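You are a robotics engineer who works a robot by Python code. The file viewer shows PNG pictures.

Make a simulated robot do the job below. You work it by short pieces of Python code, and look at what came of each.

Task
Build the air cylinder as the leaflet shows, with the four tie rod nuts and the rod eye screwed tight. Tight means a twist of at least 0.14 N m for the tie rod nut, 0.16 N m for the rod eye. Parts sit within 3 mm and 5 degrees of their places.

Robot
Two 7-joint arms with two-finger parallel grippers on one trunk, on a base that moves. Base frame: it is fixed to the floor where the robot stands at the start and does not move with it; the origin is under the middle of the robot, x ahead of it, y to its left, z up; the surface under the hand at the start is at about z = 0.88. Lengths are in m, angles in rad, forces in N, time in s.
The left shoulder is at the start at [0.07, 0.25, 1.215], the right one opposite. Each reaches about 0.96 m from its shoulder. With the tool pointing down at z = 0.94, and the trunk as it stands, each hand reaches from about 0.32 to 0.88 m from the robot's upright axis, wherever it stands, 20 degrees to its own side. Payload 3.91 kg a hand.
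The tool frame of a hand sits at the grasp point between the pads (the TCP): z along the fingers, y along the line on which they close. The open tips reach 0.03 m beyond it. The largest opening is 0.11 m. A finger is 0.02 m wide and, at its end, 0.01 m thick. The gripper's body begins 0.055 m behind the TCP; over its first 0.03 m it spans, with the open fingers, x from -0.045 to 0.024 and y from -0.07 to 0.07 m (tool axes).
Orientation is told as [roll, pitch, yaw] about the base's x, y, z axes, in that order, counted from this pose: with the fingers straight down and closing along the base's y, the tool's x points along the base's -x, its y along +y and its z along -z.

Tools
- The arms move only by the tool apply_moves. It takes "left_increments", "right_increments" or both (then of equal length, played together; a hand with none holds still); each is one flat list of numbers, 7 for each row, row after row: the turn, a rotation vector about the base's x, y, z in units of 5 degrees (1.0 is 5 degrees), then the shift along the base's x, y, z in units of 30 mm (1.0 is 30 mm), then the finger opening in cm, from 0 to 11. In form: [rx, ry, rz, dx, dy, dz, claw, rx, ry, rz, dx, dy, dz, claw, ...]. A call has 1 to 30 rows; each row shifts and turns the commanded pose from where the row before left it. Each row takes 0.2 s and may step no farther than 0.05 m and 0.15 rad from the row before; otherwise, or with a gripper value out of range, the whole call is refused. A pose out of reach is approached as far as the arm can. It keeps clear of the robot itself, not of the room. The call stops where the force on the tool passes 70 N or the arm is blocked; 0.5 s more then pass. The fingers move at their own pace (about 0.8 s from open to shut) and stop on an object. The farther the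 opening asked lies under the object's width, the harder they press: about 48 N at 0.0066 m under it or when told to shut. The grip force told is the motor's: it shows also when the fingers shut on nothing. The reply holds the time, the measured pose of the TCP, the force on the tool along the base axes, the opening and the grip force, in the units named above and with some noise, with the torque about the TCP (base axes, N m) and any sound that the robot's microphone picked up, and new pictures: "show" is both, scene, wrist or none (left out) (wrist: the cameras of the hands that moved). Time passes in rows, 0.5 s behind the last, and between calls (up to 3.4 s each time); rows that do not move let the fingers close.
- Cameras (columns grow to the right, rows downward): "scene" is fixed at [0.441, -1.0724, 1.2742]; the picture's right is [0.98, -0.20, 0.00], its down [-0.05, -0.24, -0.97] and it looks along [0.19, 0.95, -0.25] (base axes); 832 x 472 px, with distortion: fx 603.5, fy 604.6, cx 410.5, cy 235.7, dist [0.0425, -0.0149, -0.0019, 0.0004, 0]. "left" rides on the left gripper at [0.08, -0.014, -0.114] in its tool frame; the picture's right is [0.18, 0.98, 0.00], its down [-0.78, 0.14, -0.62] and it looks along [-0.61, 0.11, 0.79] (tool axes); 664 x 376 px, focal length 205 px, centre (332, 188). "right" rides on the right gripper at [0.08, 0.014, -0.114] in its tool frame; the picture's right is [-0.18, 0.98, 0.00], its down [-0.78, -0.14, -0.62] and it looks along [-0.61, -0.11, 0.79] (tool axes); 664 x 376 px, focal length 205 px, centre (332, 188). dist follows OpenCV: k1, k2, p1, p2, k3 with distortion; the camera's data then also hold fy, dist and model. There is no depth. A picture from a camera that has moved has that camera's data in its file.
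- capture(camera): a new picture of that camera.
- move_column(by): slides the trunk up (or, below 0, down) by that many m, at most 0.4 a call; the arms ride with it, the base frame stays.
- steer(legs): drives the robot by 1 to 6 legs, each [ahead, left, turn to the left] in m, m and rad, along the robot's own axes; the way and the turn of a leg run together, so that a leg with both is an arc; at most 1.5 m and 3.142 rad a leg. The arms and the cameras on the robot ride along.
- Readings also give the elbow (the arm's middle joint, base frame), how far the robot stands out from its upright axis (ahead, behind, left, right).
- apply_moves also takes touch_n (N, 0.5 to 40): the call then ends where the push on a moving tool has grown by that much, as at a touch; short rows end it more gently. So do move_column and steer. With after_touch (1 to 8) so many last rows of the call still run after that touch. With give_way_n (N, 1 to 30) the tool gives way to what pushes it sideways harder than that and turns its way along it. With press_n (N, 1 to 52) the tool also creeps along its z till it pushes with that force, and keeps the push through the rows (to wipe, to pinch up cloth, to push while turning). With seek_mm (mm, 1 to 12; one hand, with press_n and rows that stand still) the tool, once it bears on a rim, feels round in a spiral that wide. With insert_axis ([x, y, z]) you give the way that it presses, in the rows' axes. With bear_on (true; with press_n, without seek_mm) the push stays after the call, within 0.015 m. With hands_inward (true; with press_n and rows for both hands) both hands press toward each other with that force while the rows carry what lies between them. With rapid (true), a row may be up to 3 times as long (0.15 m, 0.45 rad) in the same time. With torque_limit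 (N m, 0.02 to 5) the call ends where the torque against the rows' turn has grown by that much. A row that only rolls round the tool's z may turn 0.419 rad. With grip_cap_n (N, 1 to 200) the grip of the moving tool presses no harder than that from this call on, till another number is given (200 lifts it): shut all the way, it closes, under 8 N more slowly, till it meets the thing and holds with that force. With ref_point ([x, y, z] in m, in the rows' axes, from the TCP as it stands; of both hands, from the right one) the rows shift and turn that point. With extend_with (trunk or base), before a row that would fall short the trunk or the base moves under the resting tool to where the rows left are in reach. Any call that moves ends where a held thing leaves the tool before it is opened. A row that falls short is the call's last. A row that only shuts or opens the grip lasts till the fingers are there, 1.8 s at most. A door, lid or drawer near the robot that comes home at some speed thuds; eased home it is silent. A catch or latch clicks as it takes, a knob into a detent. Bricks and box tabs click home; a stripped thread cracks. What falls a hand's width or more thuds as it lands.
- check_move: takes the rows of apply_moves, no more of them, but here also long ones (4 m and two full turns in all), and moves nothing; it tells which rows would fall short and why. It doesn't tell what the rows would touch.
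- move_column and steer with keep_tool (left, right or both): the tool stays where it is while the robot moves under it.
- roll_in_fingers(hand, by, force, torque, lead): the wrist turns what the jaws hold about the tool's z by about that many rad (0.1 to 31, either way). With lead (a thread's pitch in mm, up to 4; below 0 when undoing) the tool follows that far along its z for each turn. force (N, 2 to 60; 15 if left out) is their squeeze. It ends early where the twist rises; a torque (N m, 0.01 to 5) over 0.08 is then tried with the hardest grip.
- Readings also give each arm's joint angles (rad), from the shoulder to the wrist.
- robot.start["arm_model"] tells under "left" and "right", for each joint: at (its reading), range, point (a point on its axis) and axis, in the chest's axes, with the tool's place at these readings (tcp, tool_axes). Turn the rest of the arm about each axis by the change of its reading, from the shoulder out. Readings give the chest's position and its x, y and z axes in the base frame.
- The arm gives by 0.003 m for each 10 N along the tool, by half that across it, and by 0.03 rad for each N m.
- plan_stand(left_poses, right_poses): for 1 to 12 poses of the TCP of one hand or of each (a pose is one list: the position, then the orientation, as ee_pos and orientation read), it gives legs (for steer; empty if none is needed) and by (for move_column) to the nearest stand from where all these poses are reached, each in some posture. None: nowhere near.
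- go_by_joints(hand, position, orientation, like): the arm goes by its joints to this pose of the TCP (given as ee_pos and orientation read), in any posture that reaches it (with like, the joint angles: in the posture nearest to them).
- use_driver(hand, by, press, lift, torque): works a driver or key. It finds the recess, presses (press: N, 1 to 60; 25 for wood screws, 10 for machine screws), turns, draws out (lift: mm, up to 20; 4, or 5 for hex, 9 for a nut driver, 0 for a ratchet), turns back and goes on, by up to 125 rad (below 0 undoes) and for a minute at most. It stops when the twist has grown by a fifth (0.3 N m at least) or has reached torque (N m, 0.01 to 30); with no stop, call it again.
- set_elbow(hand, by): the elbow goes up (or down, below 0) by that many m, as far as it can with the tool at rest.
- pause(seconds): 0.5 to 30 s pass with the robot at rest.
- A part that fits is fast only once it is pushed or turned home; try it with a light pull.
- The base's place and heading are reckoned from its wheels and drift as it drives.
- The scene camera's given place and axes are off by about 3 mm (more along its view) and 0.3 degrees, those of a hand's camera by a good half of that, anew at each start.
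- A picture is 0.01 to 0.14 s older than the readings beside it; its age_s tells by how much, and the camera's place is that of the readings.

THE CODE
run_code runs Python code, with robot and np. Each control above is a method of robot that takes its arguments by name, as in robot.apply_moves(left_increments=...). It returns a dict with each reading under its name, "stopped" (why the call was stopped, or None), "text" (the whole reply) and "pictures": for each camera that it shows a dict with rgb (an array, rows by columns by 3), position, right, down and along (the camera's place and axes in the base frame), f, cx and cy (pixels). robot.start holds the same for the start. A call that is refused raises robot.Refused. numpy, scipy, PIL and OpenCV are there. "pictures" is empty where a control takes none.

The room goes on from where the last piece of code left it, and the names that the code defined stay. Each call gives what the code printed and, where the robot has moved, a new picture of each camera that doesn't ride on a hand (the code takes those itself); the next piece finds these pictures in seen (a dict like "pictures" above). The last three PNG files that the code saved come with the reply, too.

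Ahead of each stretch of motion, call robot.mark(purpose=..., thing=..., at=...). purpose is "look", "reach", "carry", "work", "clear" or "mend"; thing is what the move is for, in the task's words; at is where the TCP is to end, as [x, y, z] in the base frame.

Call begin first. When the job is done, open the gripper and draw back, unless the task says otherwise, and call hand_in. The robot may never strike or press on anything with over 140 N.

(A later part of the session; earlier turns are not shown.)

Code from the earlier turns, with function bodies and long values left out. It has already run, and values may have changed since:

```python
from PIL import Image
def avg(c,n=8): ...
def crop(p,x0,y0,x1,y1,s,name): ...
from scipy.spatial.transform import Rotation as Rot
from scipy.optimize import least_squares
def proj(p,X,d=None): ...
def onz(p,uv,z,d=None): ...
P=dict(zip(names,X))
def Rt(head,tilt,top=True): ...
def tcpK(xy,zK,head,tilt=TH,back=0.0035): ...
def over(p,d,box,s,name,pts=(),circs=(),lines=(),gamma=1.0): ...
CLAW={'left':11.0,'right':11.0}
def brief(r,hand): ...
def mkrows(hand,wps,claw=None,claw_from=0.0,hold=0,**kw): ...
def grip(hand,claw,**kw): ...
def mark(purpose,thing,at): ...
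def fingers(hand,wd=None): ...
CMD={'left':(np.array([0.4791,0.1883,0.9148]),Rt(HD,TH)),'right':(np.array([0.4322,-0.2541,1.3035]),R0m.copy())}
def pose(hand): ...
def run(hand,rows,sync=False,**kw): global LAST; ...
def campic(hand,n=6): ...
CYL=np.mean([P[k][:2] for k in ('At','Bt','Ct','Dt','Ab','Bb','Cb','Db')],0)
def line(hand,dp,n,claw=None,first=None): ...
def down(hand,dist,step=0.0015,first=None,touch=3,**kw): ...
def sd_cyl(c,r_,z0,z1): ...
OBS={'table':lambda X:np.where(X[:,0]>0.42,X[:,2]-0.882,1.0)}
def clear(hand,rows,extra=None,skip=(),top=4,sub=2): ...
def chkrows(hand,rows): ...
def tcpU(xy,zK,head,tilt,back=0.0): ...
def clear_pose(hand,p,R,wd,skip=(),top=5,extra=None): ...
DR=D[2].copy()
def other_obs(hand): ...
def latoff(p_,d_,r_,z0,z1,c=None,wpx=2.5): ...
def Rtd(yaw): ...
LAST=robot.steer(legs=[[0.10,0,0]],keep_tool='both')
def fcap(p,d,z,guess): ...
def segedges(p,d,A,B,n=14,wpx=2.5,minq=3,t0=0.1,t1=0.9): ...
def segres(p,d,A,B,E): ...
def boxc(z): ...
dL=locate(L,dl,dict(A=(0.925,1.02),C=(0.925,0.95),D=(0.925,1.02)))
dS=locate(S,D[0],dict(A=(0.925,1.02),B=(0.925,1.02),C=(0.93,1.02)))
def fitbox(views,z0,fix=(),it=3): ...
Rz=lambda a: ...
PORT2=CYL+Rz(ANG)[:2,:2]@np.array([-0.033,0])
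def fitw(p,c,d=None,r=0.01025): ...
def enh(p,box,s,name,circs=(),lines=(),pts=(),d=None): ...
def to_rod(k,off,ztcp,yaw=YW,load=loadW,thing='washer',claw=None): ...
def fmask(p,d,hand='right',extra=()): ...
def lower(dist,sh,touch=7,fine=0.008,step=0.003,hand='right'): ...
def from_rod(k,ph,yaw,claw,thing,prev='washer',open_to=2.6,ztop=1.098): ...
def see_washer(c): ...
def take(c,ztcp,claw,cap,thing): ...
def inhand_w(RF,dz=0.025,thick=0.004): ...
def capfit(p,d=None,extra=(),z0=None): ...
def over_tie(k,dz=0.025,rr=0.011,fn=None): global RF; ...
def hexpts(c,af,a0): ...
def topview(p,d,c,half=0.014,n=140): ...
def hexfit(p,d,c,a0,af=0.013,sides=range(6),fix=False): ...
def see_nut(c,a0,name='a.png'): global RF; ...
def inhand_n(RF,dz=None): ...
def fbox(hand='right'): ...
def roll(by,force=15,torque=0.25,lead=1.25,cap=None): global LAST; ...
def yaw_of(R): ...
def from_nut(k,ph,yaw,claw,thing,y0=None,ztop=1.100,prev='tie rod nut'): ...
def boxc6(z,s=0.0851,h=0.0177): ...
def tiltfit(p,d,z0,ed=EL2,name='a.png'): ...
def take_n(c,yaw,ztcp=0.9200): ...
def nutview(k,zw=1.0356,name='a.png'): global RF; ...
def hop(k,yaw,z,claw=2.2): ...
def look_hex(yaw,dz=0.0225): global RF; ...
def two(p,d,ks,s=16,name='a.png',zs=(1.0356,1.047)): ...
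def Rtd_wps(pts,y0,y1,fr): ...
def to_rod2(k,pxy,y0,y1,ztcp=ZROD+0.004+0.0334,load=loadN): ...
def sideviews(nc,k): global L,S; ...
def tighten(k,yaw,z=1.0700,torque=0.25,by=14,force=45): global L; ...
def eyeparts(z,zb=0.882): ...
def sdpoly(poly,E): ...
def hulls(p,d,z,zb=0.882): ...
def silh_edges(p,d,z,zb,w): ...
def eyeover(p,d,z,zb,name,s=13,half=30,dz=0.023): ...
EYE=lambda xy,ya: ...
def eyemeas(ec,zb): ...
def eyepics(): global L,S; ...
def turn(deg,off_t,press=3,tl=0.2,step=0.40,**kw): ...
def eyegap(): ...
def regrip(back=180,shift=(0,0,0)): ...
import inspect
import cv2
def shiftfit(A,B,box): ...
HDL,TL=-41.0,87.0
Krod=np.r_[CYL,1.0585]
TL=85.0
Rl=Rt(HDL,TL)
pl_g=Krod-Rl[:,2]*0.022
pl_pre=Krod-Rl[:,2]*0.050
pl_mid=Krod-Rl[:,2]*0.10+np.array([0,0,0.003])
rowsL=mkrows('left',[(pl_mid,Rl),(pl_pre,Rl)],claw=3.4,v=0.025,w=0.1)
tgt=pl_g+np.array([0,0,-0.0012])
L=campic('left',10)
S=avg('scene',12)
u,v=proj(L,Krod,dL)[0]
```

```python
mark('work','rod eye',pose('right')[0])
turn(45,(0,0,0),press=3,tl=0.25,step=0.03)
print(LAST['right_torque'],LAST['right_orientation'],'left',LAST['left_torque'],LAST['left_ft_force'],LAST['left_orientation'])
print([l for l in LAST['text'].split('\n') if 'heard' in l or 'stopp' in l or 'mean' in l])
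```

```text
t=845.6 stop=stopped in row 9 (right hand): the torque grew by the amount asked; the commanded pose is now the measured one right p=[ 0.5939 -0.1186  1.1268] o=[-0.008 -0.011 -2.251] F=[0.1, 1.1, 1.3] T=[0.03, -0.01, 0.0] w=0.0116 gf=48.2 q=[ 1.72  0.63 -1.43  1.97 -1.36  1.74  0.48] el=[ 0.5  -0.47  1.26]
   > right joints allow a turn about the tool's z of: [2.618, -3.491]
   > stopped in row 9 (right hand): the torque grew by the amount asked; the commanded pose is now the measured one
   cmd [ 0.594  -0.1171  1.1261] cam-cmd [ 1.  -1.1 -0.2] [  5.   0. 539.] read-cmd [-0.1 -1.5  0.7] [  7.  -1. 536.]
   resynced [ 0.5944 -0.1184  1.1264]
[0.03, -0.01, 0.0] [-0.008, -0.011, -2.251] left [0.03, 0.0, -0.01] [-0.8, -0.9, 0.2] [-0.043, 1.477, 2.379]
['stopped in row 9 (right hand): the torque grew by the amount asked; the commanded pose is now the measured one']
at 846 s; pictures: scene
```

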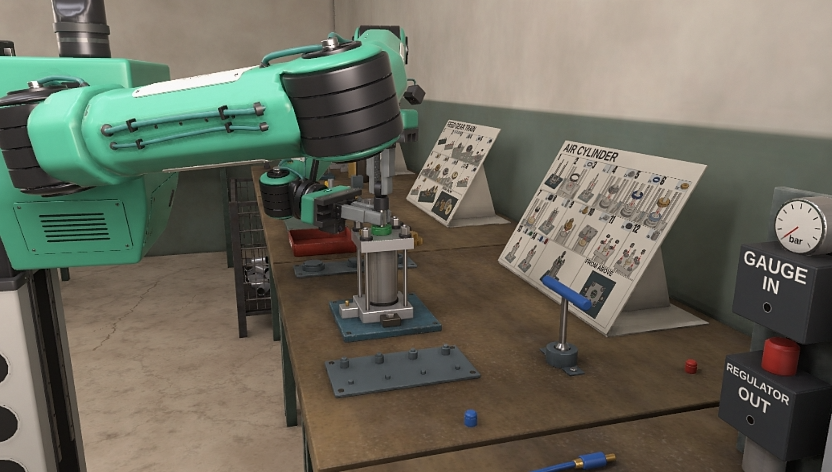

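```python
rows=np.array([[0,0,-np.degrees(0.008)/5,0,0,0,0.0]]*4+[[0,0,0,0,0,0,0.0]]*3)
run('right',rows,torque_limit=0.30)
print(LAST['right_torque'],LAST['right_orientation'],'left',LAST['left_torque'],LAST['left_ft_force'],LAST['left_orientation'])
print([l for l in LAST['text'].split('\n') if 'heard' in l or 'stopp' in l or 'mean' in l])
```

```text
t=847.9 stop=None right p=[ 0.5939 -0.1187  1.1268] o=[-0.008 -0.011 -2.266] F=[-1.1, 1.3, -0.5] T=[0.0, -0.03, 0.27] w=0.0116 gf=47.7 q=[ 1.72  0.63 -1.43  1.97 -1.36  1.74  0.5 ] el=[ 0.5  -0.47  1.26]
   > right joints allow a turn about the tool's z of: [2.967, -3.491]
   cmd [ 0.5944 -0.1184  1.1264] cam-cmd [-0.5  0.9 -0.1] [-0.  1. 15.] read-cmd [-0.5 -0.3  0.4] [ 1. -0. 16.]
[0.0, -0.03, 0.27] [-0.008, -0.011, -2.266] left [0.02, 0.04, -0.18] [2.0, -0.4, -0.4] [-0.038, 1.476, 2.376]
['left_mean force: [0.93, 0.25, 0.15]', 'right_mean force: [-0.85, 0.84, -0.19]']
at 848 s; pictures: scene
```

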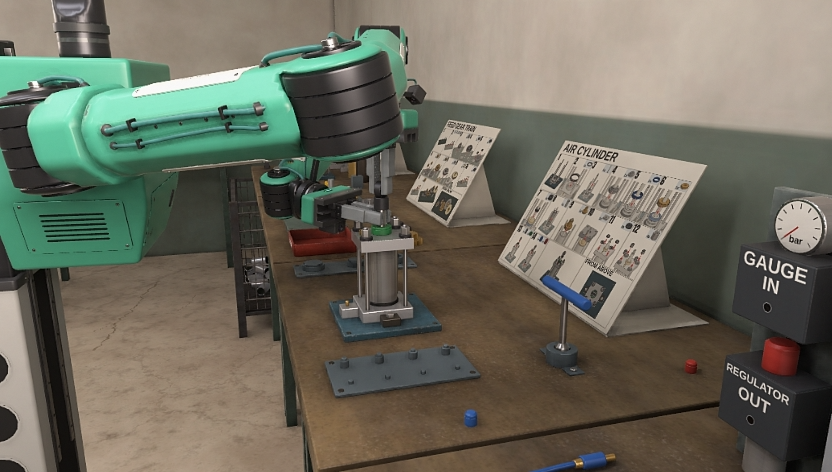

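```python
S=avg('scene',24)
a=over(S,dS,(455,400,487,435),14,None,gamma=0.8); b=over(S,dS,(676,350,708,385),14,None,gamma=0.8)
c=over(S,dS,(332,292,364,327),14,None,gamma=0.8,pts=[P['port1']]); d=over(S,dS,(348,215,380,250),14,None,gamma=0.8,pts=[np.r_[PORT2[:2],1.041]])
im=Image.new('RGB',(a.width*2,a.height*2))
for i,x in enumerate((a,b,c,d)): im.paste(x,((i%2)*a.width,(i//2)*a.height))
im.save('a.png')
crop(S,(498,225,560,285),16,'b.png') if False else over(S,dS,(498,222,570,290),13,'b.png')
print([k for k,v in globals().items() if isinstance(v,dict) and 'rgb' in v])
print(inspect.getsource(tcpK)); print(PORT2)
import os; print(sorted(os.listdir('.')))
```

```text
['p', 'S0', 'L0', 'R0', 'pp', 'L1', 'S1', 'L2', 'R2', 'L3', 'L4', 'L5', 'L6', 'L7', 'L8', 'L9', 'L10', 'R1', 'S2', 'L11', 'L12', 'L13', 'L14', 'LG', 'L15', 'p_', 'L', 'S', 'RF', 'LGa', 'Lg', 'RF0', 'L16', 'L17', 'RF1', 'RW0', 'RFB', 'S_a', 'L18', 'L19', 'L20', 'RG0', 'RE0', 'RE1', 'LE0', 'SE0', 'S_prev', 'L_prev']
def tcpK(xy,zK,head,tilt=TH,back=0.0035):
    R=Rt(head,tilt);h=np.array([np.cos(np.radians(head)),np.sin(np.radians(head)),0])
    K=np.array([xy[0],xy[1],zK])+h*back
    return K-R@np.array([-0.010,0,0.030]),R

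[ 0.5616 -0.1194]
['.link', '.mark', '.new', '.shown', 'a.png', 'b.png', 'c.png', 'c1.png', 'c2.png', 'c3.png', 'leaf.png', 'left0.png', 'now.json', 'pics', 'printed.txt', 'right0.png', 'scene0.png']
at 848 s; pictures: a.png, b.png
```

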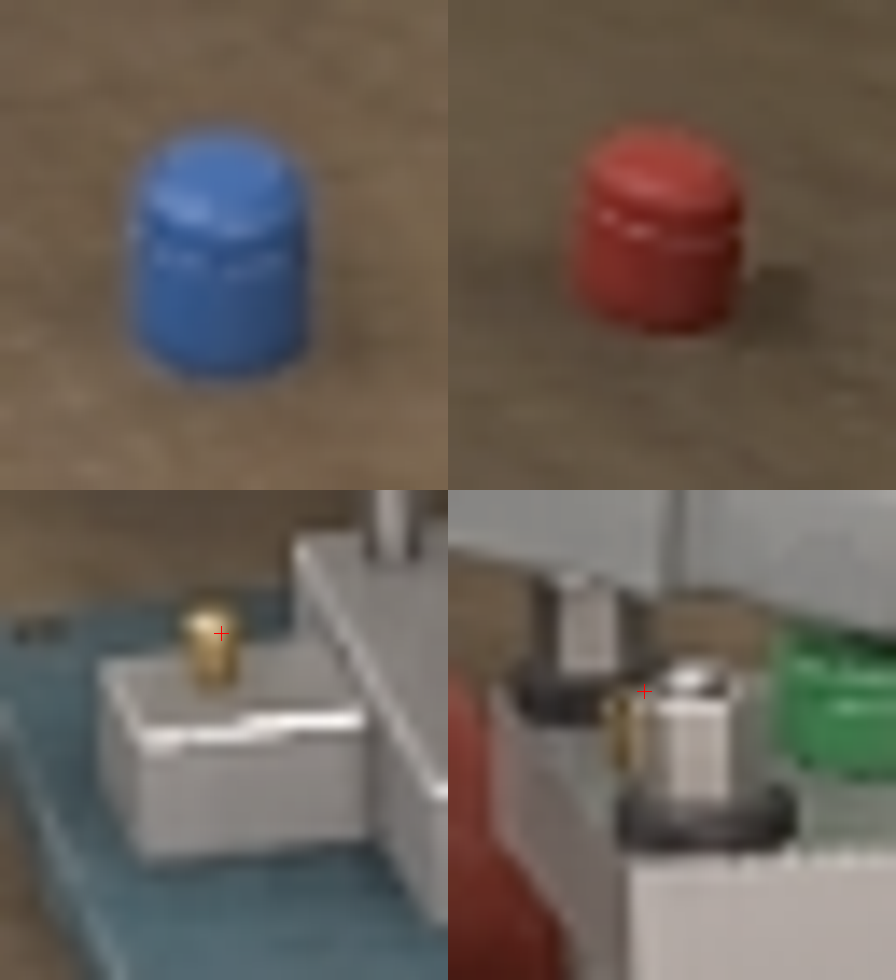

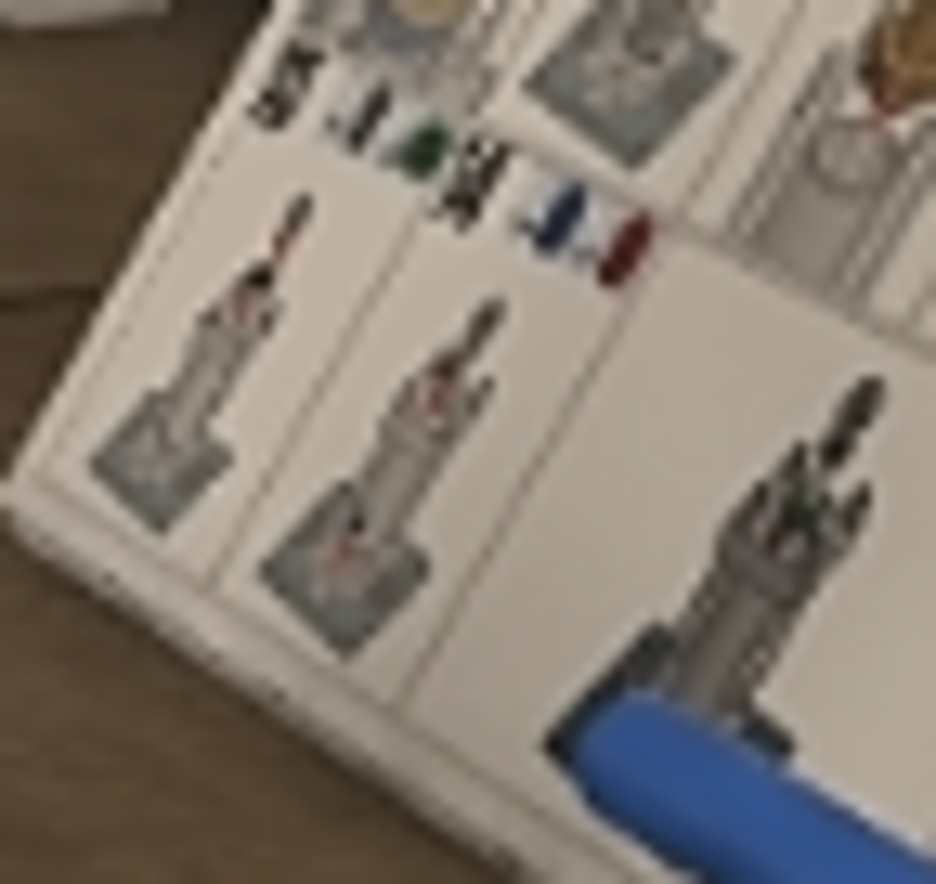

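```python
def longrows(hand,poses,claw=2.0):
    p,R=pose(hand); rows=[]
    for q,Q in poses:
        rows.append([*(Rot.from_matrix(Q@R.T).as_rotvec()/np.radians(5)),*((q-p)/0.03),claw]); p,R=q,Q
    return np.array(rows)
PORT1=np.array([0.5346,-0.1213]); BC=np.array([0.6432,-0.4602]); RC=np.array([0.9799,-0.3947])
sk=('lefthand','righthand')
for tilt in (30,35,40):
    print('=== tilt',tilt)
    A=tcpK(BC,0.8835,-15,tilt,-0.002); B=tcpK(PORT1,0.9115,4.15,tilt,-0.002); C=tcpK(RC,0.8835,-12,tilt,-0.002); D_=tcpK(PORT2,1.033,4.15,tilt,-0.002)
    for nm,(q,Q) in zip('ABCD',(A,B,C,D_)): print(nm,q,clear_pose('right',q,Q,0.015 if nm in'BD' else 0.03,skip=sk+('table','port2'),top=5))
    up=np.array([0,0,0.03])
    p0,R0_=pose('right')
    seq=[(p0+up,Rtd(-200)),(A[0]+up*5,A[1]),A,(B[0]+np.array([-0.02,-0.1,0.03]),B[1]),B,(B[0]+np.array([-0.02,-0.15,0.1]),B[1]),(C[0]+up*4,C[1]),C,(C[0]+up*6,C[1]),(D_[0]+up,D_[1]),D_]
    chkrows('right',longrows('right',seq))
```

```text
=== tilt 30
A [ 0.6351 -0.458   0.9145] [(99.5, 'palm', 'post3'), (132.7, 'finger', 'post3'), (141.6, 'tip', 'post3'), (155.7, 'wrist', 'post3'), (167.0, 'tip', 'Tholder')]
B [ 0.5263 -0.1219  0.9425] [(1.5, 'tip', 'portblock'), (10.2, 'tip', 'rearcap'), (13.7, 'cam', 'eyering'), (14.6, 'tip', 'tieA'), (14.6, 'tip', 'tieC')]
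C [ 0.9717 -0.393   0.9145] [(37.6, 'wrist', 'Thandle'), (54.5, 'wrist', 'Tshaft'), (55.2, 'palm', 'Thandle'), (61.2, 'palm', 'leaflet'), (71.9, 'palm', 'Tshaft')]
D [ 0.5533 -0.12    1.064 ] [(1.3, 'tip', 'frontcap'), (2.8, 'tip', 'wiper'), (3.1, 'tip', 'washA'), (3.1, 'tip', 'washC'), (5.6, 'tip', 'nutA')]
right hand would fall short: row 4, 5, 6, 7 (row 4: joint 4 at its end (1 is at the shoulder); short by 0.057 m and 0.07 rad; another posture of the arm reaches the last pose; with extend_with the robot looks for a place from which the rows are in reach)
=== tilt 35
A [ 0.6326 -0.4573  0.9138] [(96.1, 'palm', 'post3'), (130.9, 'finger', 'post3'), (140.7, 'tip', 'post3'), (151.7, 'wrist', 'post3'), (167.6, 'tip', 'Tholder')]
B [ 0.5236 -0.1221  0.9418] [(1.5, 'tip', 'portblock'), (11.7, 'tip', 'rearcap'), (15.2, 'tip', 'tieA'), (15.2, 'tip', 'tieC'), (19.0, 'tip', 'baseplate')]
C [ 0.9691 -0.3924  0.9138] [(21.8, 'wrist', 'Thandle'), (39.0, 'wrist', 'Tshaft'), (51.0, 'palm', 'Thandle'), (61.0, 'palm', 'leaflet'), (64.6, 'palm', 'Tshaft')]
D [ 0.5506 -0.1201  1.0633] [(1.3, 'tip', 'frontcap'), (3.1, 'tip', 'washA'), (3.1, 'tip', 'washC'), (3.7, 'tip', 'wiper'), (5.6, 'tip', 'nutA')]
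right hand would fall short: row 4, 5, 6, 7 (row 4: joint 4 at its end (1 is at the shoulder); short by 0.079 m and 0.087 rad; another posture of the arm reaches the last pose; with extend_with the robot looks for a place from which the rows are in reach)
=== tilt 40
A [ 0.63   -0.4567  0.9129] [(93.1, 'palm', 'post3'), (129.1, 'finger', 'post3'), (139.9, 'tip', 'post3'), (148.0, 'wrist', 'post3'), (168.3, 'tip', 'Tholder')]
B [ 0.521  -0.1223  0.9409] [(1.5, 'tip', 'portblock'), (13.2, 'tip', 'rearcap'), (16.0, 'tip', 'tieA'), (16.0, 'tip', 'tieC'), (19.0, 'tip', 'baseplate')]
C [ 0.9666 -0.3919  0.9129] [(5.8, 'wrist', 'Thandle'), (23.9, 'wrist', 'Tshaft'), (49.5, 'palm', 'Thandle'), (58.0, 'palm', 'Tshaft'), (60.6, 'palm', 'leaflet')]
D [ 0.548  -0.1203  1.0624] [(1.3, 'tip', 'frontcap'), (3.1, 'tip', 'washA'), (3.1, 'tip', 'washC'), (4.8, 'tip', 'wiper'), (5.6, 'tip', 'nutA')]
right hand would fall short: row 4, 5, 6, 7 (row 4: joint 4 at its end (1 is at the shoulder); short by 0.098 m and 0.105 rad; another posture of the arm reaches the last pose; with extend_with the robot looks for a place from which the rows are in reach)
at 848 s; pictures: scene
```

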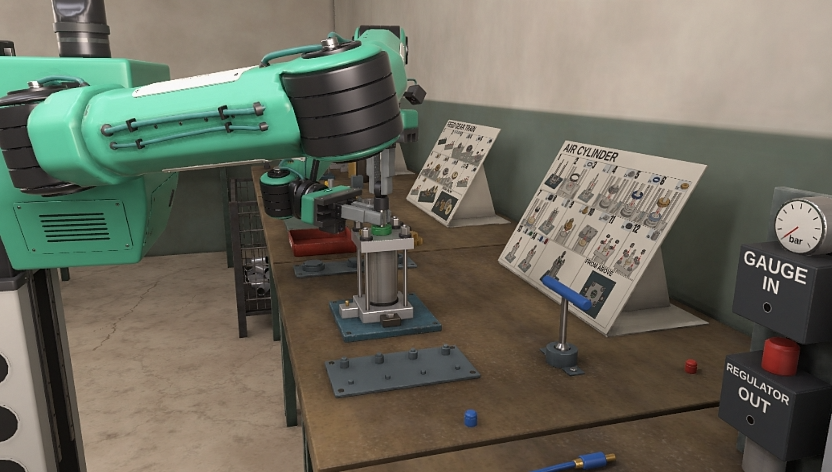

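```python
def rep(hand,seq):
    t=robot.check_move(**{hand+'_increments':[float(x) for x in longrows(hand,seq).ravel()]})['text']
    return 'ok' if 'every row' in t else t[28:170]
p0,R0_=pose('right')
for nm,xy,zk in (('low',PORT1,0.9115),('up',PORT2,1.033)):
  for top in (True,False):
    for hd in (4.15,-20):
        for tilt in (15,20,25,30,35):
            q,Q=tcpK(xy,zk,hd,tilt,-0.003) if top else tcpU(xy,zk,hd,tilt,-0.004)
            seq=[(p0+np.array([0.05,-0.1,0.02]),Rtd(-180 if top else -40)),(q+np.array([0,0,0.015]),Q),(q,Q)]
            print(nm,top,hd,tilt,clear_pose('right',q,Q,0.015,skip=sk+('table','port2','portblock'),top=2),rep('right',seq))
```

```text
low True 4.15 15 [(-11.8, 'cam', 'eyering'), (-4.2, 'cam', 'rod')]  row 2, 3 (row 2: the arm would meet the other arm; short by 0.017 m and 0.017 rad; the last pose is in reach with the trunk moved by -0.05 m;
low True 4.15 20 [(-9.1, 'cam', 'eyebody'), (-7.1, 'cam', 'eyering')]  row 2, 3 (row 2: the arm would meet the other arm; short by 0.017 m and 0.017 rad; the last pose is in reach with the trunk moved by -0.05 m;
low True 4.15 25 [(1.4, 'cam', 'eyebody'), (2.6, 'cam', 'eyering')]  row 2, 3 (row 2: the arm would meet the other arm; short by 0.005 m and 0.0 rad; the last pose is in reach with the trunk moved by -0.05 m; w
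low True 4.15 30 [(10.6, 'tip', 'rearcap'), (14.6, 'cam', 'eyering')] ok
low True 4.15 35 [(12.3, 'tip', 'rearcap'), (16.0, 'tip', 'tieA')] ok
low True -20 15 [(-2.1, 'palm', 'frontcap'), (0.9, 'palm', 'tieC')]  row 2, 3 (row 2: the arm would meet the other arm; short by 0.023 m and 0.035 rad; the last pose is in reach with the trunk moved by -0.05 m;
low True -20 20 [(2.1, 'cam', 'eyering'), (2.7, 'palm', 'frontcap')]  row 2, 3 (row 2: the arm would meet the other arm; short by 0.027 m and 0.052 rad; the last pose is in reach with the trunk moved by -0.05 m;
low True -20 25 [(5.8, 'cam', 'eyering'), (6.0, 'tip', 'rearcap')]  row 2, 3 (row 2: the arm would meet the other arm; short by 0.032 m and 0.07 rad; the last pose is in reach with the trunk moved by -0.05 m; 
low True -20 30 [(7.3, 'tip', 'rearcap'), (14.7, 'cam', 'eyering')]  row 2, 3 (row 2: the arm would meet the other arm; short by 0.037 m and 0.087 rad; the last pose is in reach with the trunk moved by -0.05 m;
low True -20 35 [(8.3, 'tip', 'rearcap'), (16.6, 'finger', 'tieC')]  row 2, 3 (row 2: the arm would meet the other arm; short by 0.042 m and 0.122 rad; the last pose is in reach with the trunk moved by -0.1 m; 
low False 4.15 15 [(-6.0, 'palm', 'frontcap'), (-1.7, 'palm', 'tieA')]  row 2, 3 (row 2: the arm would meet the other arm; short by 0.016 m and 0.052 rad; the last pose is in reach with the trunk moved by -0.05 m;
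low False 4.15 20 [(0.7, 'palm', 'frontcap'), (6.1, 'palm', 'tieA')]  row 2, 3 (row 2: the arm would meet the other arm; short by 0.015 m and 0.052 rad; the last pose is in reach with the trunk moved by -0.05 m;
low False 4.15 25 [(8.0, 'palm', 'frontcap'), (9.4, 'tip', 'rearcap')]  row 2, 3 (row 2: the arm would meet the other arm; short by 0.006 m and 0.017 rad; the last pose is in reach with the trunk moved by -0.05 m;
low False 4.15 30 [(11.1, 'tip', 'rearcap'), (16.0, 'tip', 'tieA')] ok
low False 4.15 35 [(12.9, 'tip', 'rearcap'), (16.7, 'tip', 'tieA')] ok
low False -20 15 [(-7.9, 'palm', 'frontcap'), (-5.5, 'palm', 'nutC')]  row 2, 3 (row 2: the arm would meet the other arm; short by 0.021 m and 0.035 rad; the last pose is in reach with the trunk moved by -0.05 m;
low False -20 20 [(-7.9, 'palm', 'frontcap'), (-4.1, 'palm', 'nutC')]  row 2, 3 (row 2: the arm would meet the other arm; short by 0.026 m and 0.052 rad; the last pose is in reach with the trunk moved by -0.05 m;
low False -20 25 [(-4.2, 'palm', 'frontcap'), (-0.7, 'palm', 'tieC')]  row 2, 3 (row 2: the arm would meet the other arm; short by 0.03 m and 0.07 rad; the last pose is in reach with the trunk moved by -0.05 m; w
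low False -20 30 [(0.4, 'palm', 'frontcap'), (7.7, 'tip', 'rearcap')]  row 2, 3 (row 2: the arm would meet the other arm; short by 0.037 m and 0.087 rad; the last pose is in reach with the trunk moved by -0.05 m;
low False -20 35 [(6.8, 'palm', 'frontcap'), (8.9, 'tip', 'rearcap')]  row 2, 3 (row 2: the arm would meet the other arm; short by 0.043 m and 0.122 rad; the last pose is in reach with the trunk moved by -0.1 m; 
up True 4.15 15 [(1.3, 'tip', 'frontcap'), (1.9, 'tip', 'wiper')] ok
up True 4.15 20 [(1.3, 'tip', 'frontcap'), (2.4, 'tip', 'wiper')] ok
up True 4.15 25 [(1.3, 'tip', 'frontcap'), (3.0, 'tip', 'wiper')] ok
up True 4.15 30 [(1.3, 'tip', 'frontcap'), (3.1, 'tip', 'washA')] ok
up True 4.15 35 [(1.3, 'tip', 'frontcap'), (3.1, 'tip', 'washA')] ok
up True -20 15 [(-3.0, 'tip', 'wiper'), (1.0, 'tip', 'gland')] ok
up True -20 20 [(-2.5, 'tip', 'wiper'), (1.3, 'tip', 'frontcap')] ok
up True -20 25 [(-1.8, 'tip', 'wiper'), (1.3, 'tip', 'frontcap')] ok
up True -20 30 [(-1.0, 'tip', 'wiper'), (1.3, 'tip', 'frontcap')] ok
up True -20 35 [(-0.0, 'tip', 'wiper'), (1.3, 'tip', 'frontcap')] ok
up False 4.15 15 [(1.3, 'tip', 'frontcap'), (2.8, 'tip', 'wiper')] ok
up False 4.15 20 [(1.3, 'tip', 'frontcap'), (3.1, 'tip', 'washA')] ok
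up False 4.15 25 [(1.3, 'tip', 'frontcap'), (3.1, 'tip', 'washA')] ok
up False 4.15 30 [(1.3, 'tip', 'frontcap'), (3.1, 'tip', 'washA')] ok
up False 4.15 35 [(1.3, 'tip', 'frontcap'), (3.1, 'tip', 'washA')] ok
up False -20 15 [(-2.0, 'tip', 'wiper'), (1.1, 'tip', 'washA')] ok
up False -20 20 [(-1.5, 'tip', 'wiper'), (1.3, 'tip', 'frontcap')] ok
up False -20 25 [(-0.8, 'tip', 'wiper'), (1.3, 'tip', 'frontcap')] ok
up False -20 30 [(-0.0, 'tip', 'wiper'), (1.3, 'tip', 'frontcap')] ok
up False -20 35 [(0.9, 'tip', 'wiper'), (1.3, 'tip', 'frontcap')] ok
at 848 s; pictures: scene
```

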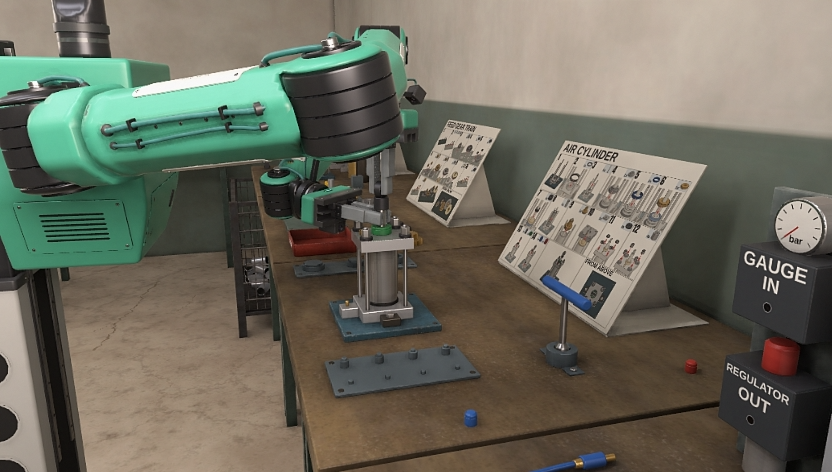

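```python
pl,Rl=pose('left'); pk=np.array([0.535,0.035,1.07]); Rk=Rt(-70,80)
mark('clear','piston rod',pk)
# ease the right hand's twist while the left fingers open
LAST=robot.apply_moves(right_increments=[0,0,float(np.degrees(0.012)/5),0,0,0,0.0],left_increments=[0,0,0,0,0,0,3.4])
CLAW['left']=3.4; CMD['right']=(CMD['right'][0],Rot.from_rotvec([0,0,0.012]).as_matrix()@CMD['right'][1])
print(LAST['left_grip_width'],LAST['right_torque'],LAST['right_orientation'])
rowsL=mkrows('left',[(pl-Rl[:,2]*0.065+np.array([0,0,0.004]),Rl),(pk,Rk)],v=0.03,w=0.1,blend=0.02)
clear('left',rowsL,skip=('lefthand',),top=4); chkrows('left',rowsL)
if LAST['left_grip_width']>0.028: run('left',rowsL)
```

```text
0.0338 [0.03, 0.01, 0.0] [-0.01, -0.011, -2.266]
clearance: [(('tip', 'wiper'), np.float64(3.2), 0), (('tip', 'eyebody'), np.float64(6.9), 0), (('finger', 'port2'), np.float64(7.8), 0), (('tip', 'port2'), np.float64(8.3), 0)] of 10
every row is in reach
t=851.1 stop=None left p=[0.536  0.036  1.0702] o=[-0.02   1.394  1.9  ] F=[0.0, -0.3, 0.6] T=[-0.03, 0.01, 0.0] w=0.0338 gf=0.0 q=[ 1.64  0.94 -2.    2.4  -0.62 -0.28 -1.16] el=[0.42 0.56 1.21]
   > left joints allow a turn about the tool's z of: [2.443, -6.283]
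   cmd [0.535 0.035 1.07 ] cam-cmd [ 0.3 -0.3  0.3] [ 4. -1. -3.] read-cmd [1.  1.  0.2] [ 3. -3. -0.]
at 851 s; pictures: scene
```

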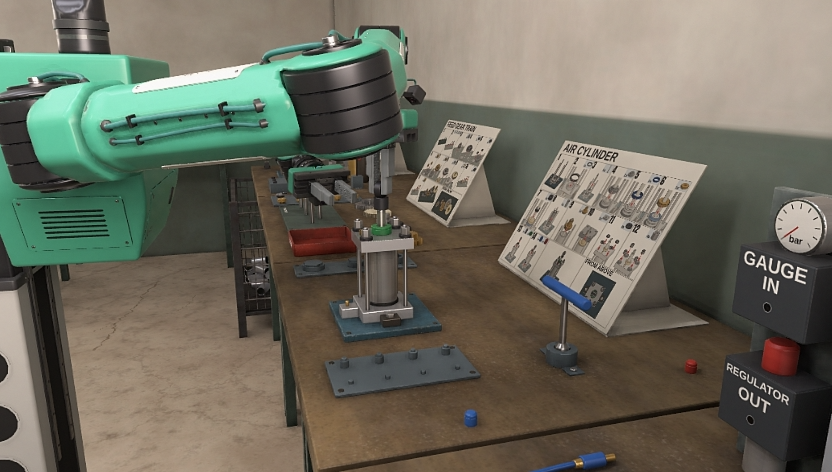

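```python
p0,R0_=pose('right'); y0=yaw_of(R0_); print(y0)
y0=y0 if y0<0 else y0-360
deg=y0-(-265.85); print(deg)
mark('work','rod eye',p0)
n=12; rows=np.array([[0,0,-deg/n/5,0,0.002/n/0.03,0,0.0]]*n)
run('right',rows,torque_limit=0.2)
print(LAST['right_torque'],LAST['right_orientation']); eyegap()
```

```text
-130.0512391277598
135.79876087224022
t=853.8 stop=None right p=[ 0.5944 -0.1142  1.1268] o=[ 0.001 -0.013  1.644] F=[-0.1, -0.7, 0.0] T=[0.06, 0.04, 0.04] w=0.0116 gf=48.1 q=[ 1.83  0.64 -1.58  1.99 -1.32  1.61  2.85] el=[ 0.49 -0.47  1.29]
   > right joints allow a turn about the tool's z of: [0.175, -5.76]
   cmd [ 0.5944 -0.1164  1.1264] cam-cmd [-0.7  1.8  0.6] [ 2.  6. -1.] read-cmd [-0.   2.2  0.4] [0. 9. 1.]
[0.06, 0.04, 0.04] [0.001, -0.013, 1.644]
eye bottom row [209.9 210. ]
at 854 s; pictures: scene, b.png, c.png
```

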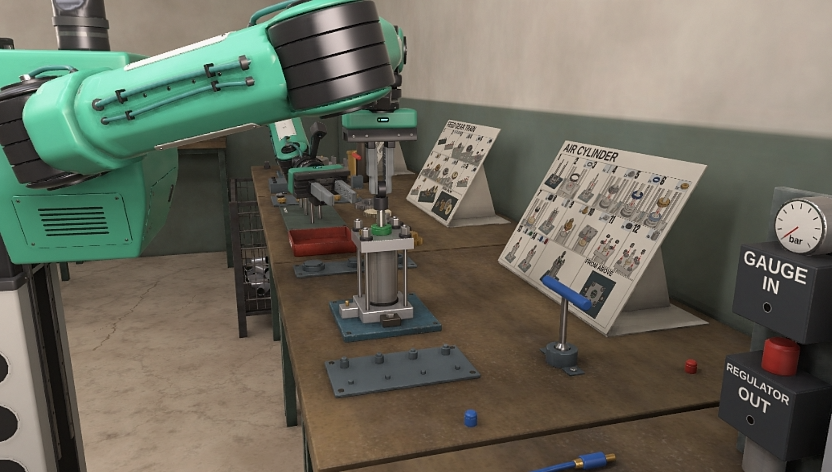

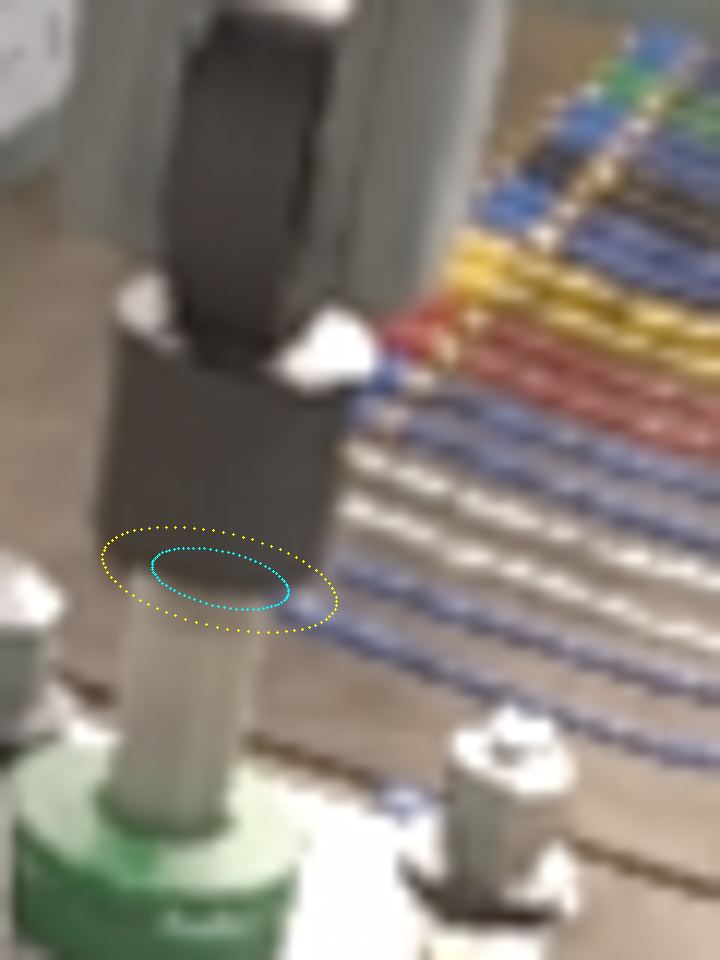

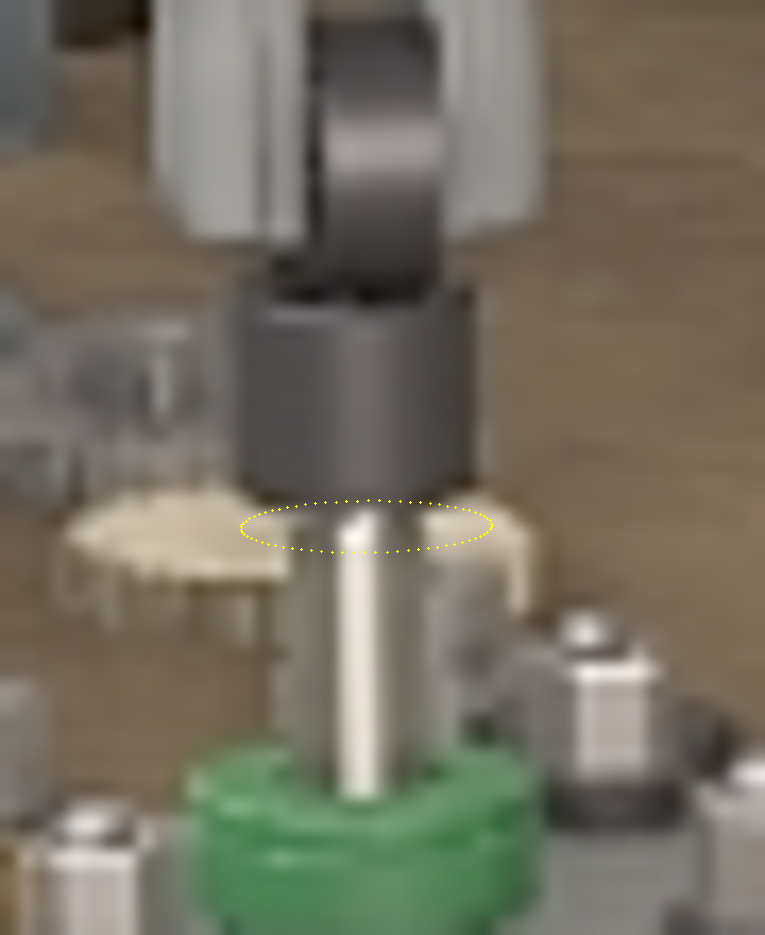

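```python
OBS['lefthand']=other_obs('left'); OBS.pop('righthand',None)
TB=33.0
pA,RA=tcpK(BC,0.8845,-15,TB,-0.002)
p0,R0_=pose('right')
hovA=pA+np.array([0,0,0.030])
rows1=np.concatenate([np.array([[0,0,0,0,0,0,3.4]]*2,float),mkrows('right',[(p0+np.array([0,0,0.042]),R0_),(np.array([0.615,-0.30,1.13]),Rt(-45,14)),(hovA+np.array([0,0.01,0.05]),RA),(hovA,RA)],claw=3.4,v=0.04,w=0.13,blend=0.02)])
clear('right',rows1,top=5); chkrows('right',rows1)
pB,RB=tcpK(PORT1,0.9125,4.15,TB,-0.002)
for via in ([(np.array([0.60,-0.33,0.99]),Rt(-12,TB)),(np.array([0.53,-0.20,0.975]),Rt(-12,TB))],[(np.array([0.60,-0.33,0.99]),Rt(-12,TB)),(np.array([0.525,-0.19,0.965]),Rt(-5,TB))],[(np.array([0.60,-0.33,0.99]),Rt(-12,25)),(np.array([0.525,-0.20,0.965]),Rt(-10,25))]):
    seq=[(p0+np.array([0,0,0.042]),R0_),(hovA,RA)]+via+[(pB+np.array([-0.004,0,0.02]),RB),(pB,RB)]
    print(rep('right',seq))
```

```text
clearance: [(('tip', 'eyering'), np.float64(3.3), 0), (('finger', 'eyering'), np.float64(5.5), 0), (('tip', 'eyebody'), np.float64(7.2), 0), (('tip', 'rod'), np.float64(16.3), 0), (('finger', 'eyebody'), np.float64(31.8), 0)] of 17
every row is in reach
ok
 row 4 (row 4: joint 4 at its end (1 is at the shoulder); short by 0.01 m and 0.0 rad; another posture of the arm reaches the last pose; with 
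ok
at 854 s; pictures: scene
```

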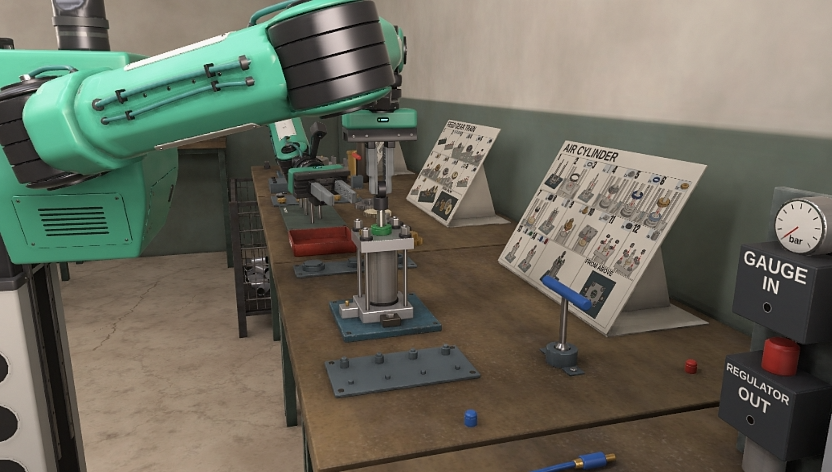

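```python
mark('clear','rod eye',p0+np.array([0,0,0.042]))
grip('right',3.4)
mark('reach','blue cap',pA)
rows1=mkrows('right',[(p0+np.array([0,0,0.045]),R0_),(np.array([0.615,-0.30,1.13]),Rt(-45,14)),(hovA+np.array([0,0.01,0.05]),RA),(hovA,RA)],claw=3.4,v=0.035,w=0.12,blend=0.02)
clear('right',rows1,top=3)
run('right',rows1)
RB0=campic('right',12); S=avg('scene',12)
u,v=proj(RB0,np.r_[BC,0.89],DR)[0]; print(u,v)
enh(RB0,(u-40,v-40,u+40,v+40),11,'a.png',circs=[(np.r_[BC,0.8955],0.0075),(np.r_[BC,0.882],0.0075)],lines=fingers('right'))
over(S,dS,(420,340,510,435),10,'b.png',circs=[(np.r_[BC,0.8955],0.0075),(np.r_[BC,0.882],0.0075)],lines=fingers('right'))
```

```text
t=854.6 stop=None right p=[ 0.5938 -0.1146  1.1271] o=[ 0.001 -0.013  1.644] F=[0.1, -0.2, 0.0] T=[0.0, 0.03, 0.02] w=0.0339 gf=0.1 q=[ 1.83  0.64 -1.58  1.99 -1.32  1.61  2.85] el=[ 0.49 -0.47  1.3 ]
   > right joints allow a turn about the tool's z of: [0.175, -5.76]
   cmd [ 0.5944 -0.1164  1.1264] cam-cmd [ 0.5  3.9 -0.2] [1. 8. 0.] read-cmd [-0.6  1.8  0.7] [0. 9. 1.]
clearance: [(('tip', 'eyering'), np.float64(3.3), 0), (('finger', 'eyering'), np.float64(11.6), 0), (('tip', 'eyebody'), np.float64(12.5), 0)] of 17
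t=859.2 stop=None right p=[ 0.6328 -0.4578  0.9467] o=[0.009 0.578 2.889] F=[0.0, -0.1, 0.6] T=[0.0, -0.01, 0.0] w=0.0339 gf=0.2 q=[ 1.5   1.43 -1.79  2.11 -2.29  1.04  1.17] el=[ 0.24 -0.64  1.2 ]
   > right joints allow a turn about the tool's z of: [1.745, -4.189]
   cmd [ 0.6336 -0.4576  0.9451] cam-cmd [-1.2  1.2  1. ] [-10.   1.   2.] read-cmd [-0.8 -0.2  1.6] [-8. -0.  4.]
335.3615318386916 164.944327349081
at 859 s; pictures: scene, a.png, b.png
```

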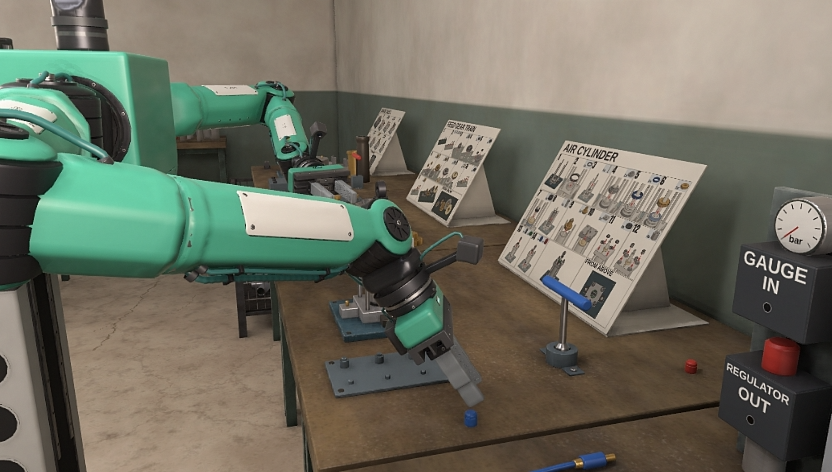

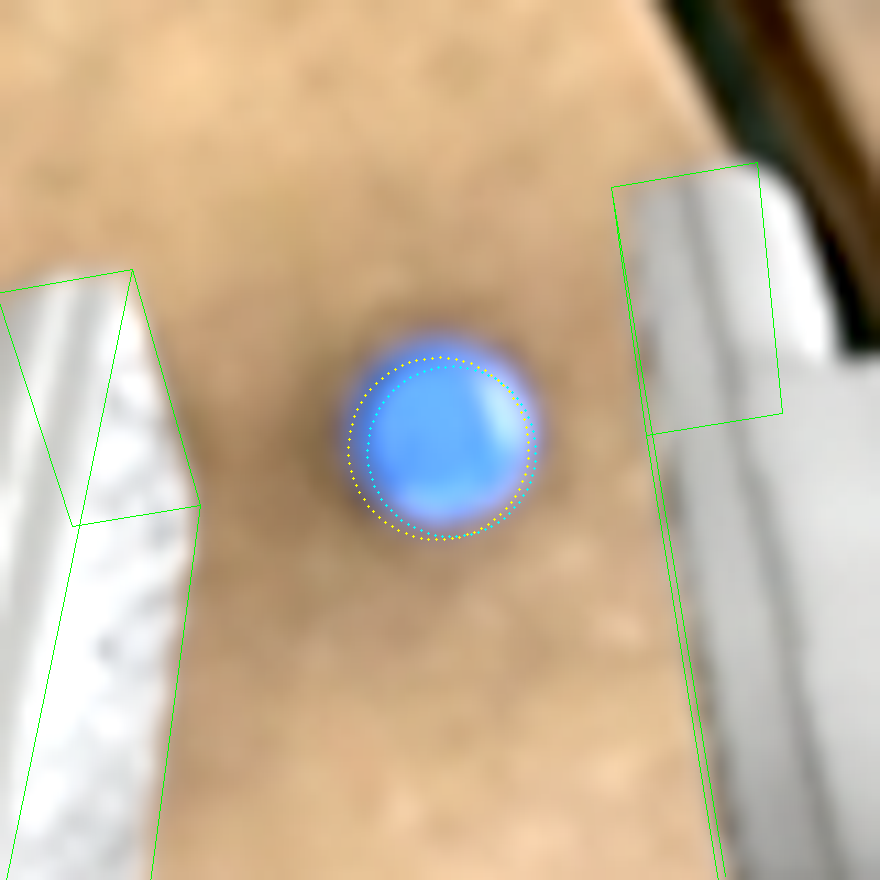

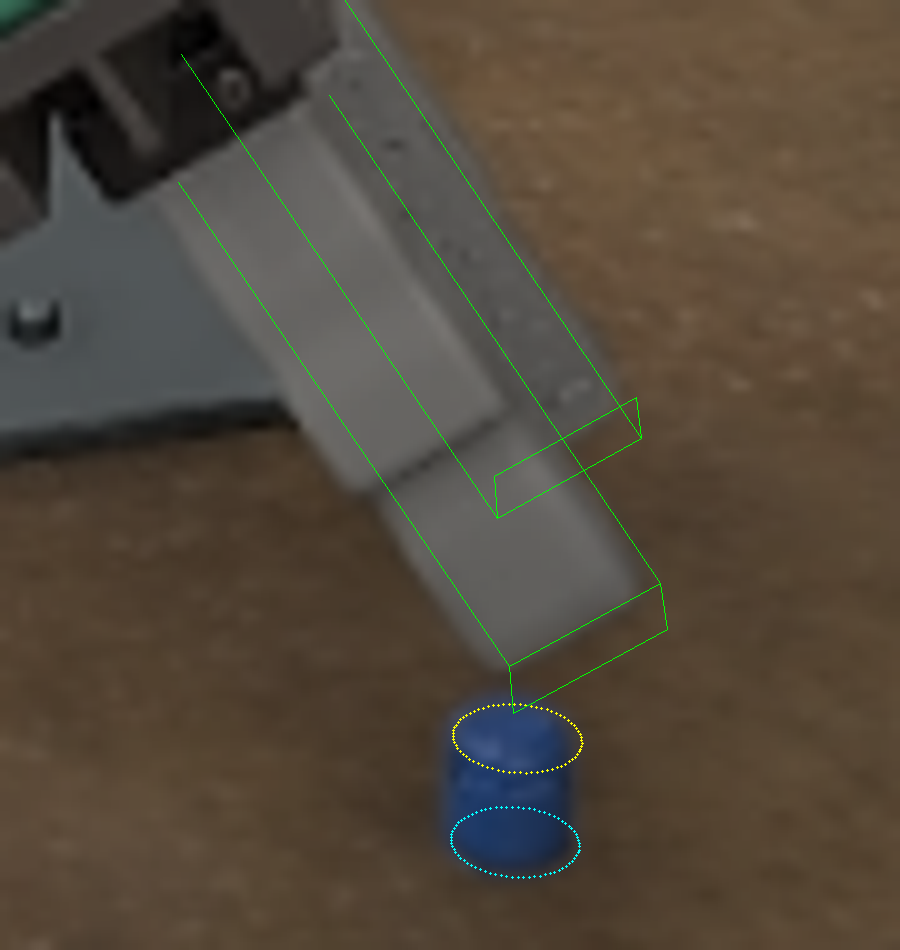

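```python
def blob(p,d,c,col,w=14):
    u,v=proj(p,c,d)[0]; x0,y0=int(u-w),int(v-w); a=p['rgbf'][y0:y0+2*w+1,x0:x0+2*w+1]
    ch={'blue':a[...,2]-a[...,0],'red':a[...,0]-(a[...,1]+a[...,2])/2,'brass':(a[...,0]+a[...,1])/2-a[...,2]}[col]
    big=cv2.resize(ch,None,fx=8,fy=8,interpolation=cv2.INTER_CUBIC); lo=np.median(np.r_[big[0],big[-1],big[:,0],big[:,-1]]); hi=np.percentile(big,99)
    m=(big>(lo+hi)/2).astype(np.uint8); n,lab,st,ce=cv2.connectedComponentsWithStats(m); k=1+np.argmax(st[1:,4])
    cs,_=cv2.findContours((lab==k).astype(np.uint8),cv2.RETR_EXTERNAL,cv2.CHAIN_APPROX_NONE); cnt=max(cs,key=len)
    E=(cnt[:,0,:]+0.5)/8+[x0,y0]; W=np.array([onz(p,e,c[2],d)[:2] for e in E[::3]])
    s=least_squares(lambda z:np.linalg.norm(W-z[:2],axis=1)-z[2],[c[0],c[1],0.007],loss='soft_l1',f_scale=0.0002)
    print(col,'centre',np.round(s.x[:2],5),'dia',round(2000*s.x[2],2),'res',round(1000*np.median(abs(s.fun)),2)); return s.x[:2]
bc=blob(RB0,DR,np.r_[BC,0.8955-0.0035],'blue')
pA2,_=tcpK(bc,0.8845-0.0013,-15,TB,-0.002); print(pA2-pA)
mark('reach','blue cap',pA2)
p0,_=pose('right')
run('right',mkrows('right',[(np.r_[pA2[:2],p0[2]-0.008],None),(pA2+np.array([0,0,0.004]),None)],v=0.012,blend=0.004))
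down('right',0.004,step=0.002,touch=3)
S=avg('scene',12); RB1=campic('right',12)
over(S,dS,(430,365,500,435),12,'b.png',circs=[(np.r_[BC,0.8955],0.0075),(np.r_[BC,0.882],0.0075)],lines=fingers('right'),gamma=0.7)
u,v=proj(RB1,np.r_[bc,0.89],DR)[0]
enh(RB1,(u-40,v-40,u+40,v+40),11,'a.png',circs=[(np.r_[bc,0.892],0.0075)],lines=fingers('right'))
```

```text
blue centre [ 0.6444 -0.4608] dia 14.73 res 0.06
[ 0.0012 -0.0006 -0.0013]
t=860.4 stop=None right p=[ 0.634  -0.4578  0.9188] o=[0.009 0.578 2.889] F=[-0.2, -0.3, 0.3] T=[-0.02, 0.02, 0.0] w=0.0339 gf=0.1 q=[ 1.49  1.41 -1.86  2.08 -2.35  0.99  1.23] el=[ 0.25 -0.64  1.2 ]
   > right joints allow a turn about the tool's z of: [1.745, -4.363]
   cmd [ 0.6348 -0.4582  0.9178] cam-cmd [-0.9  2.2  0.3] [-8.  1.  2.] read-cmd [-0.8  0.4  1. ] [-8. -0.  4.]
t=861.2 stop=None right p=[ 0.6353 -0.4575  0.9146] o=[0.009 0.578 2.889] F=[-0.7, -0.5, -0.1] T=[0.01, 0.0, 0.03] w=0.0339 gf=0.0 q=[ 1.48  1.4  -1.87  2.08 -2.36  0.98  1.23] el=[ 0.25 -0.64  1.2 ]
   > right joints allow a turn about the tool's z of: [1.745, -4.363]
   cmd [ 0.6348 -0.4582  0.9138] cam-cmd [0.7 2.1 0.1] [-9.  0.  3.] read-cmd [0.5 0.7 0.8] [-8. -0.  4.]
   went down 4.0 mm; cmd [ 0.6348 -0.4582  0.9138]
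at 861 s; pictures: scene, b.png, a.png
```

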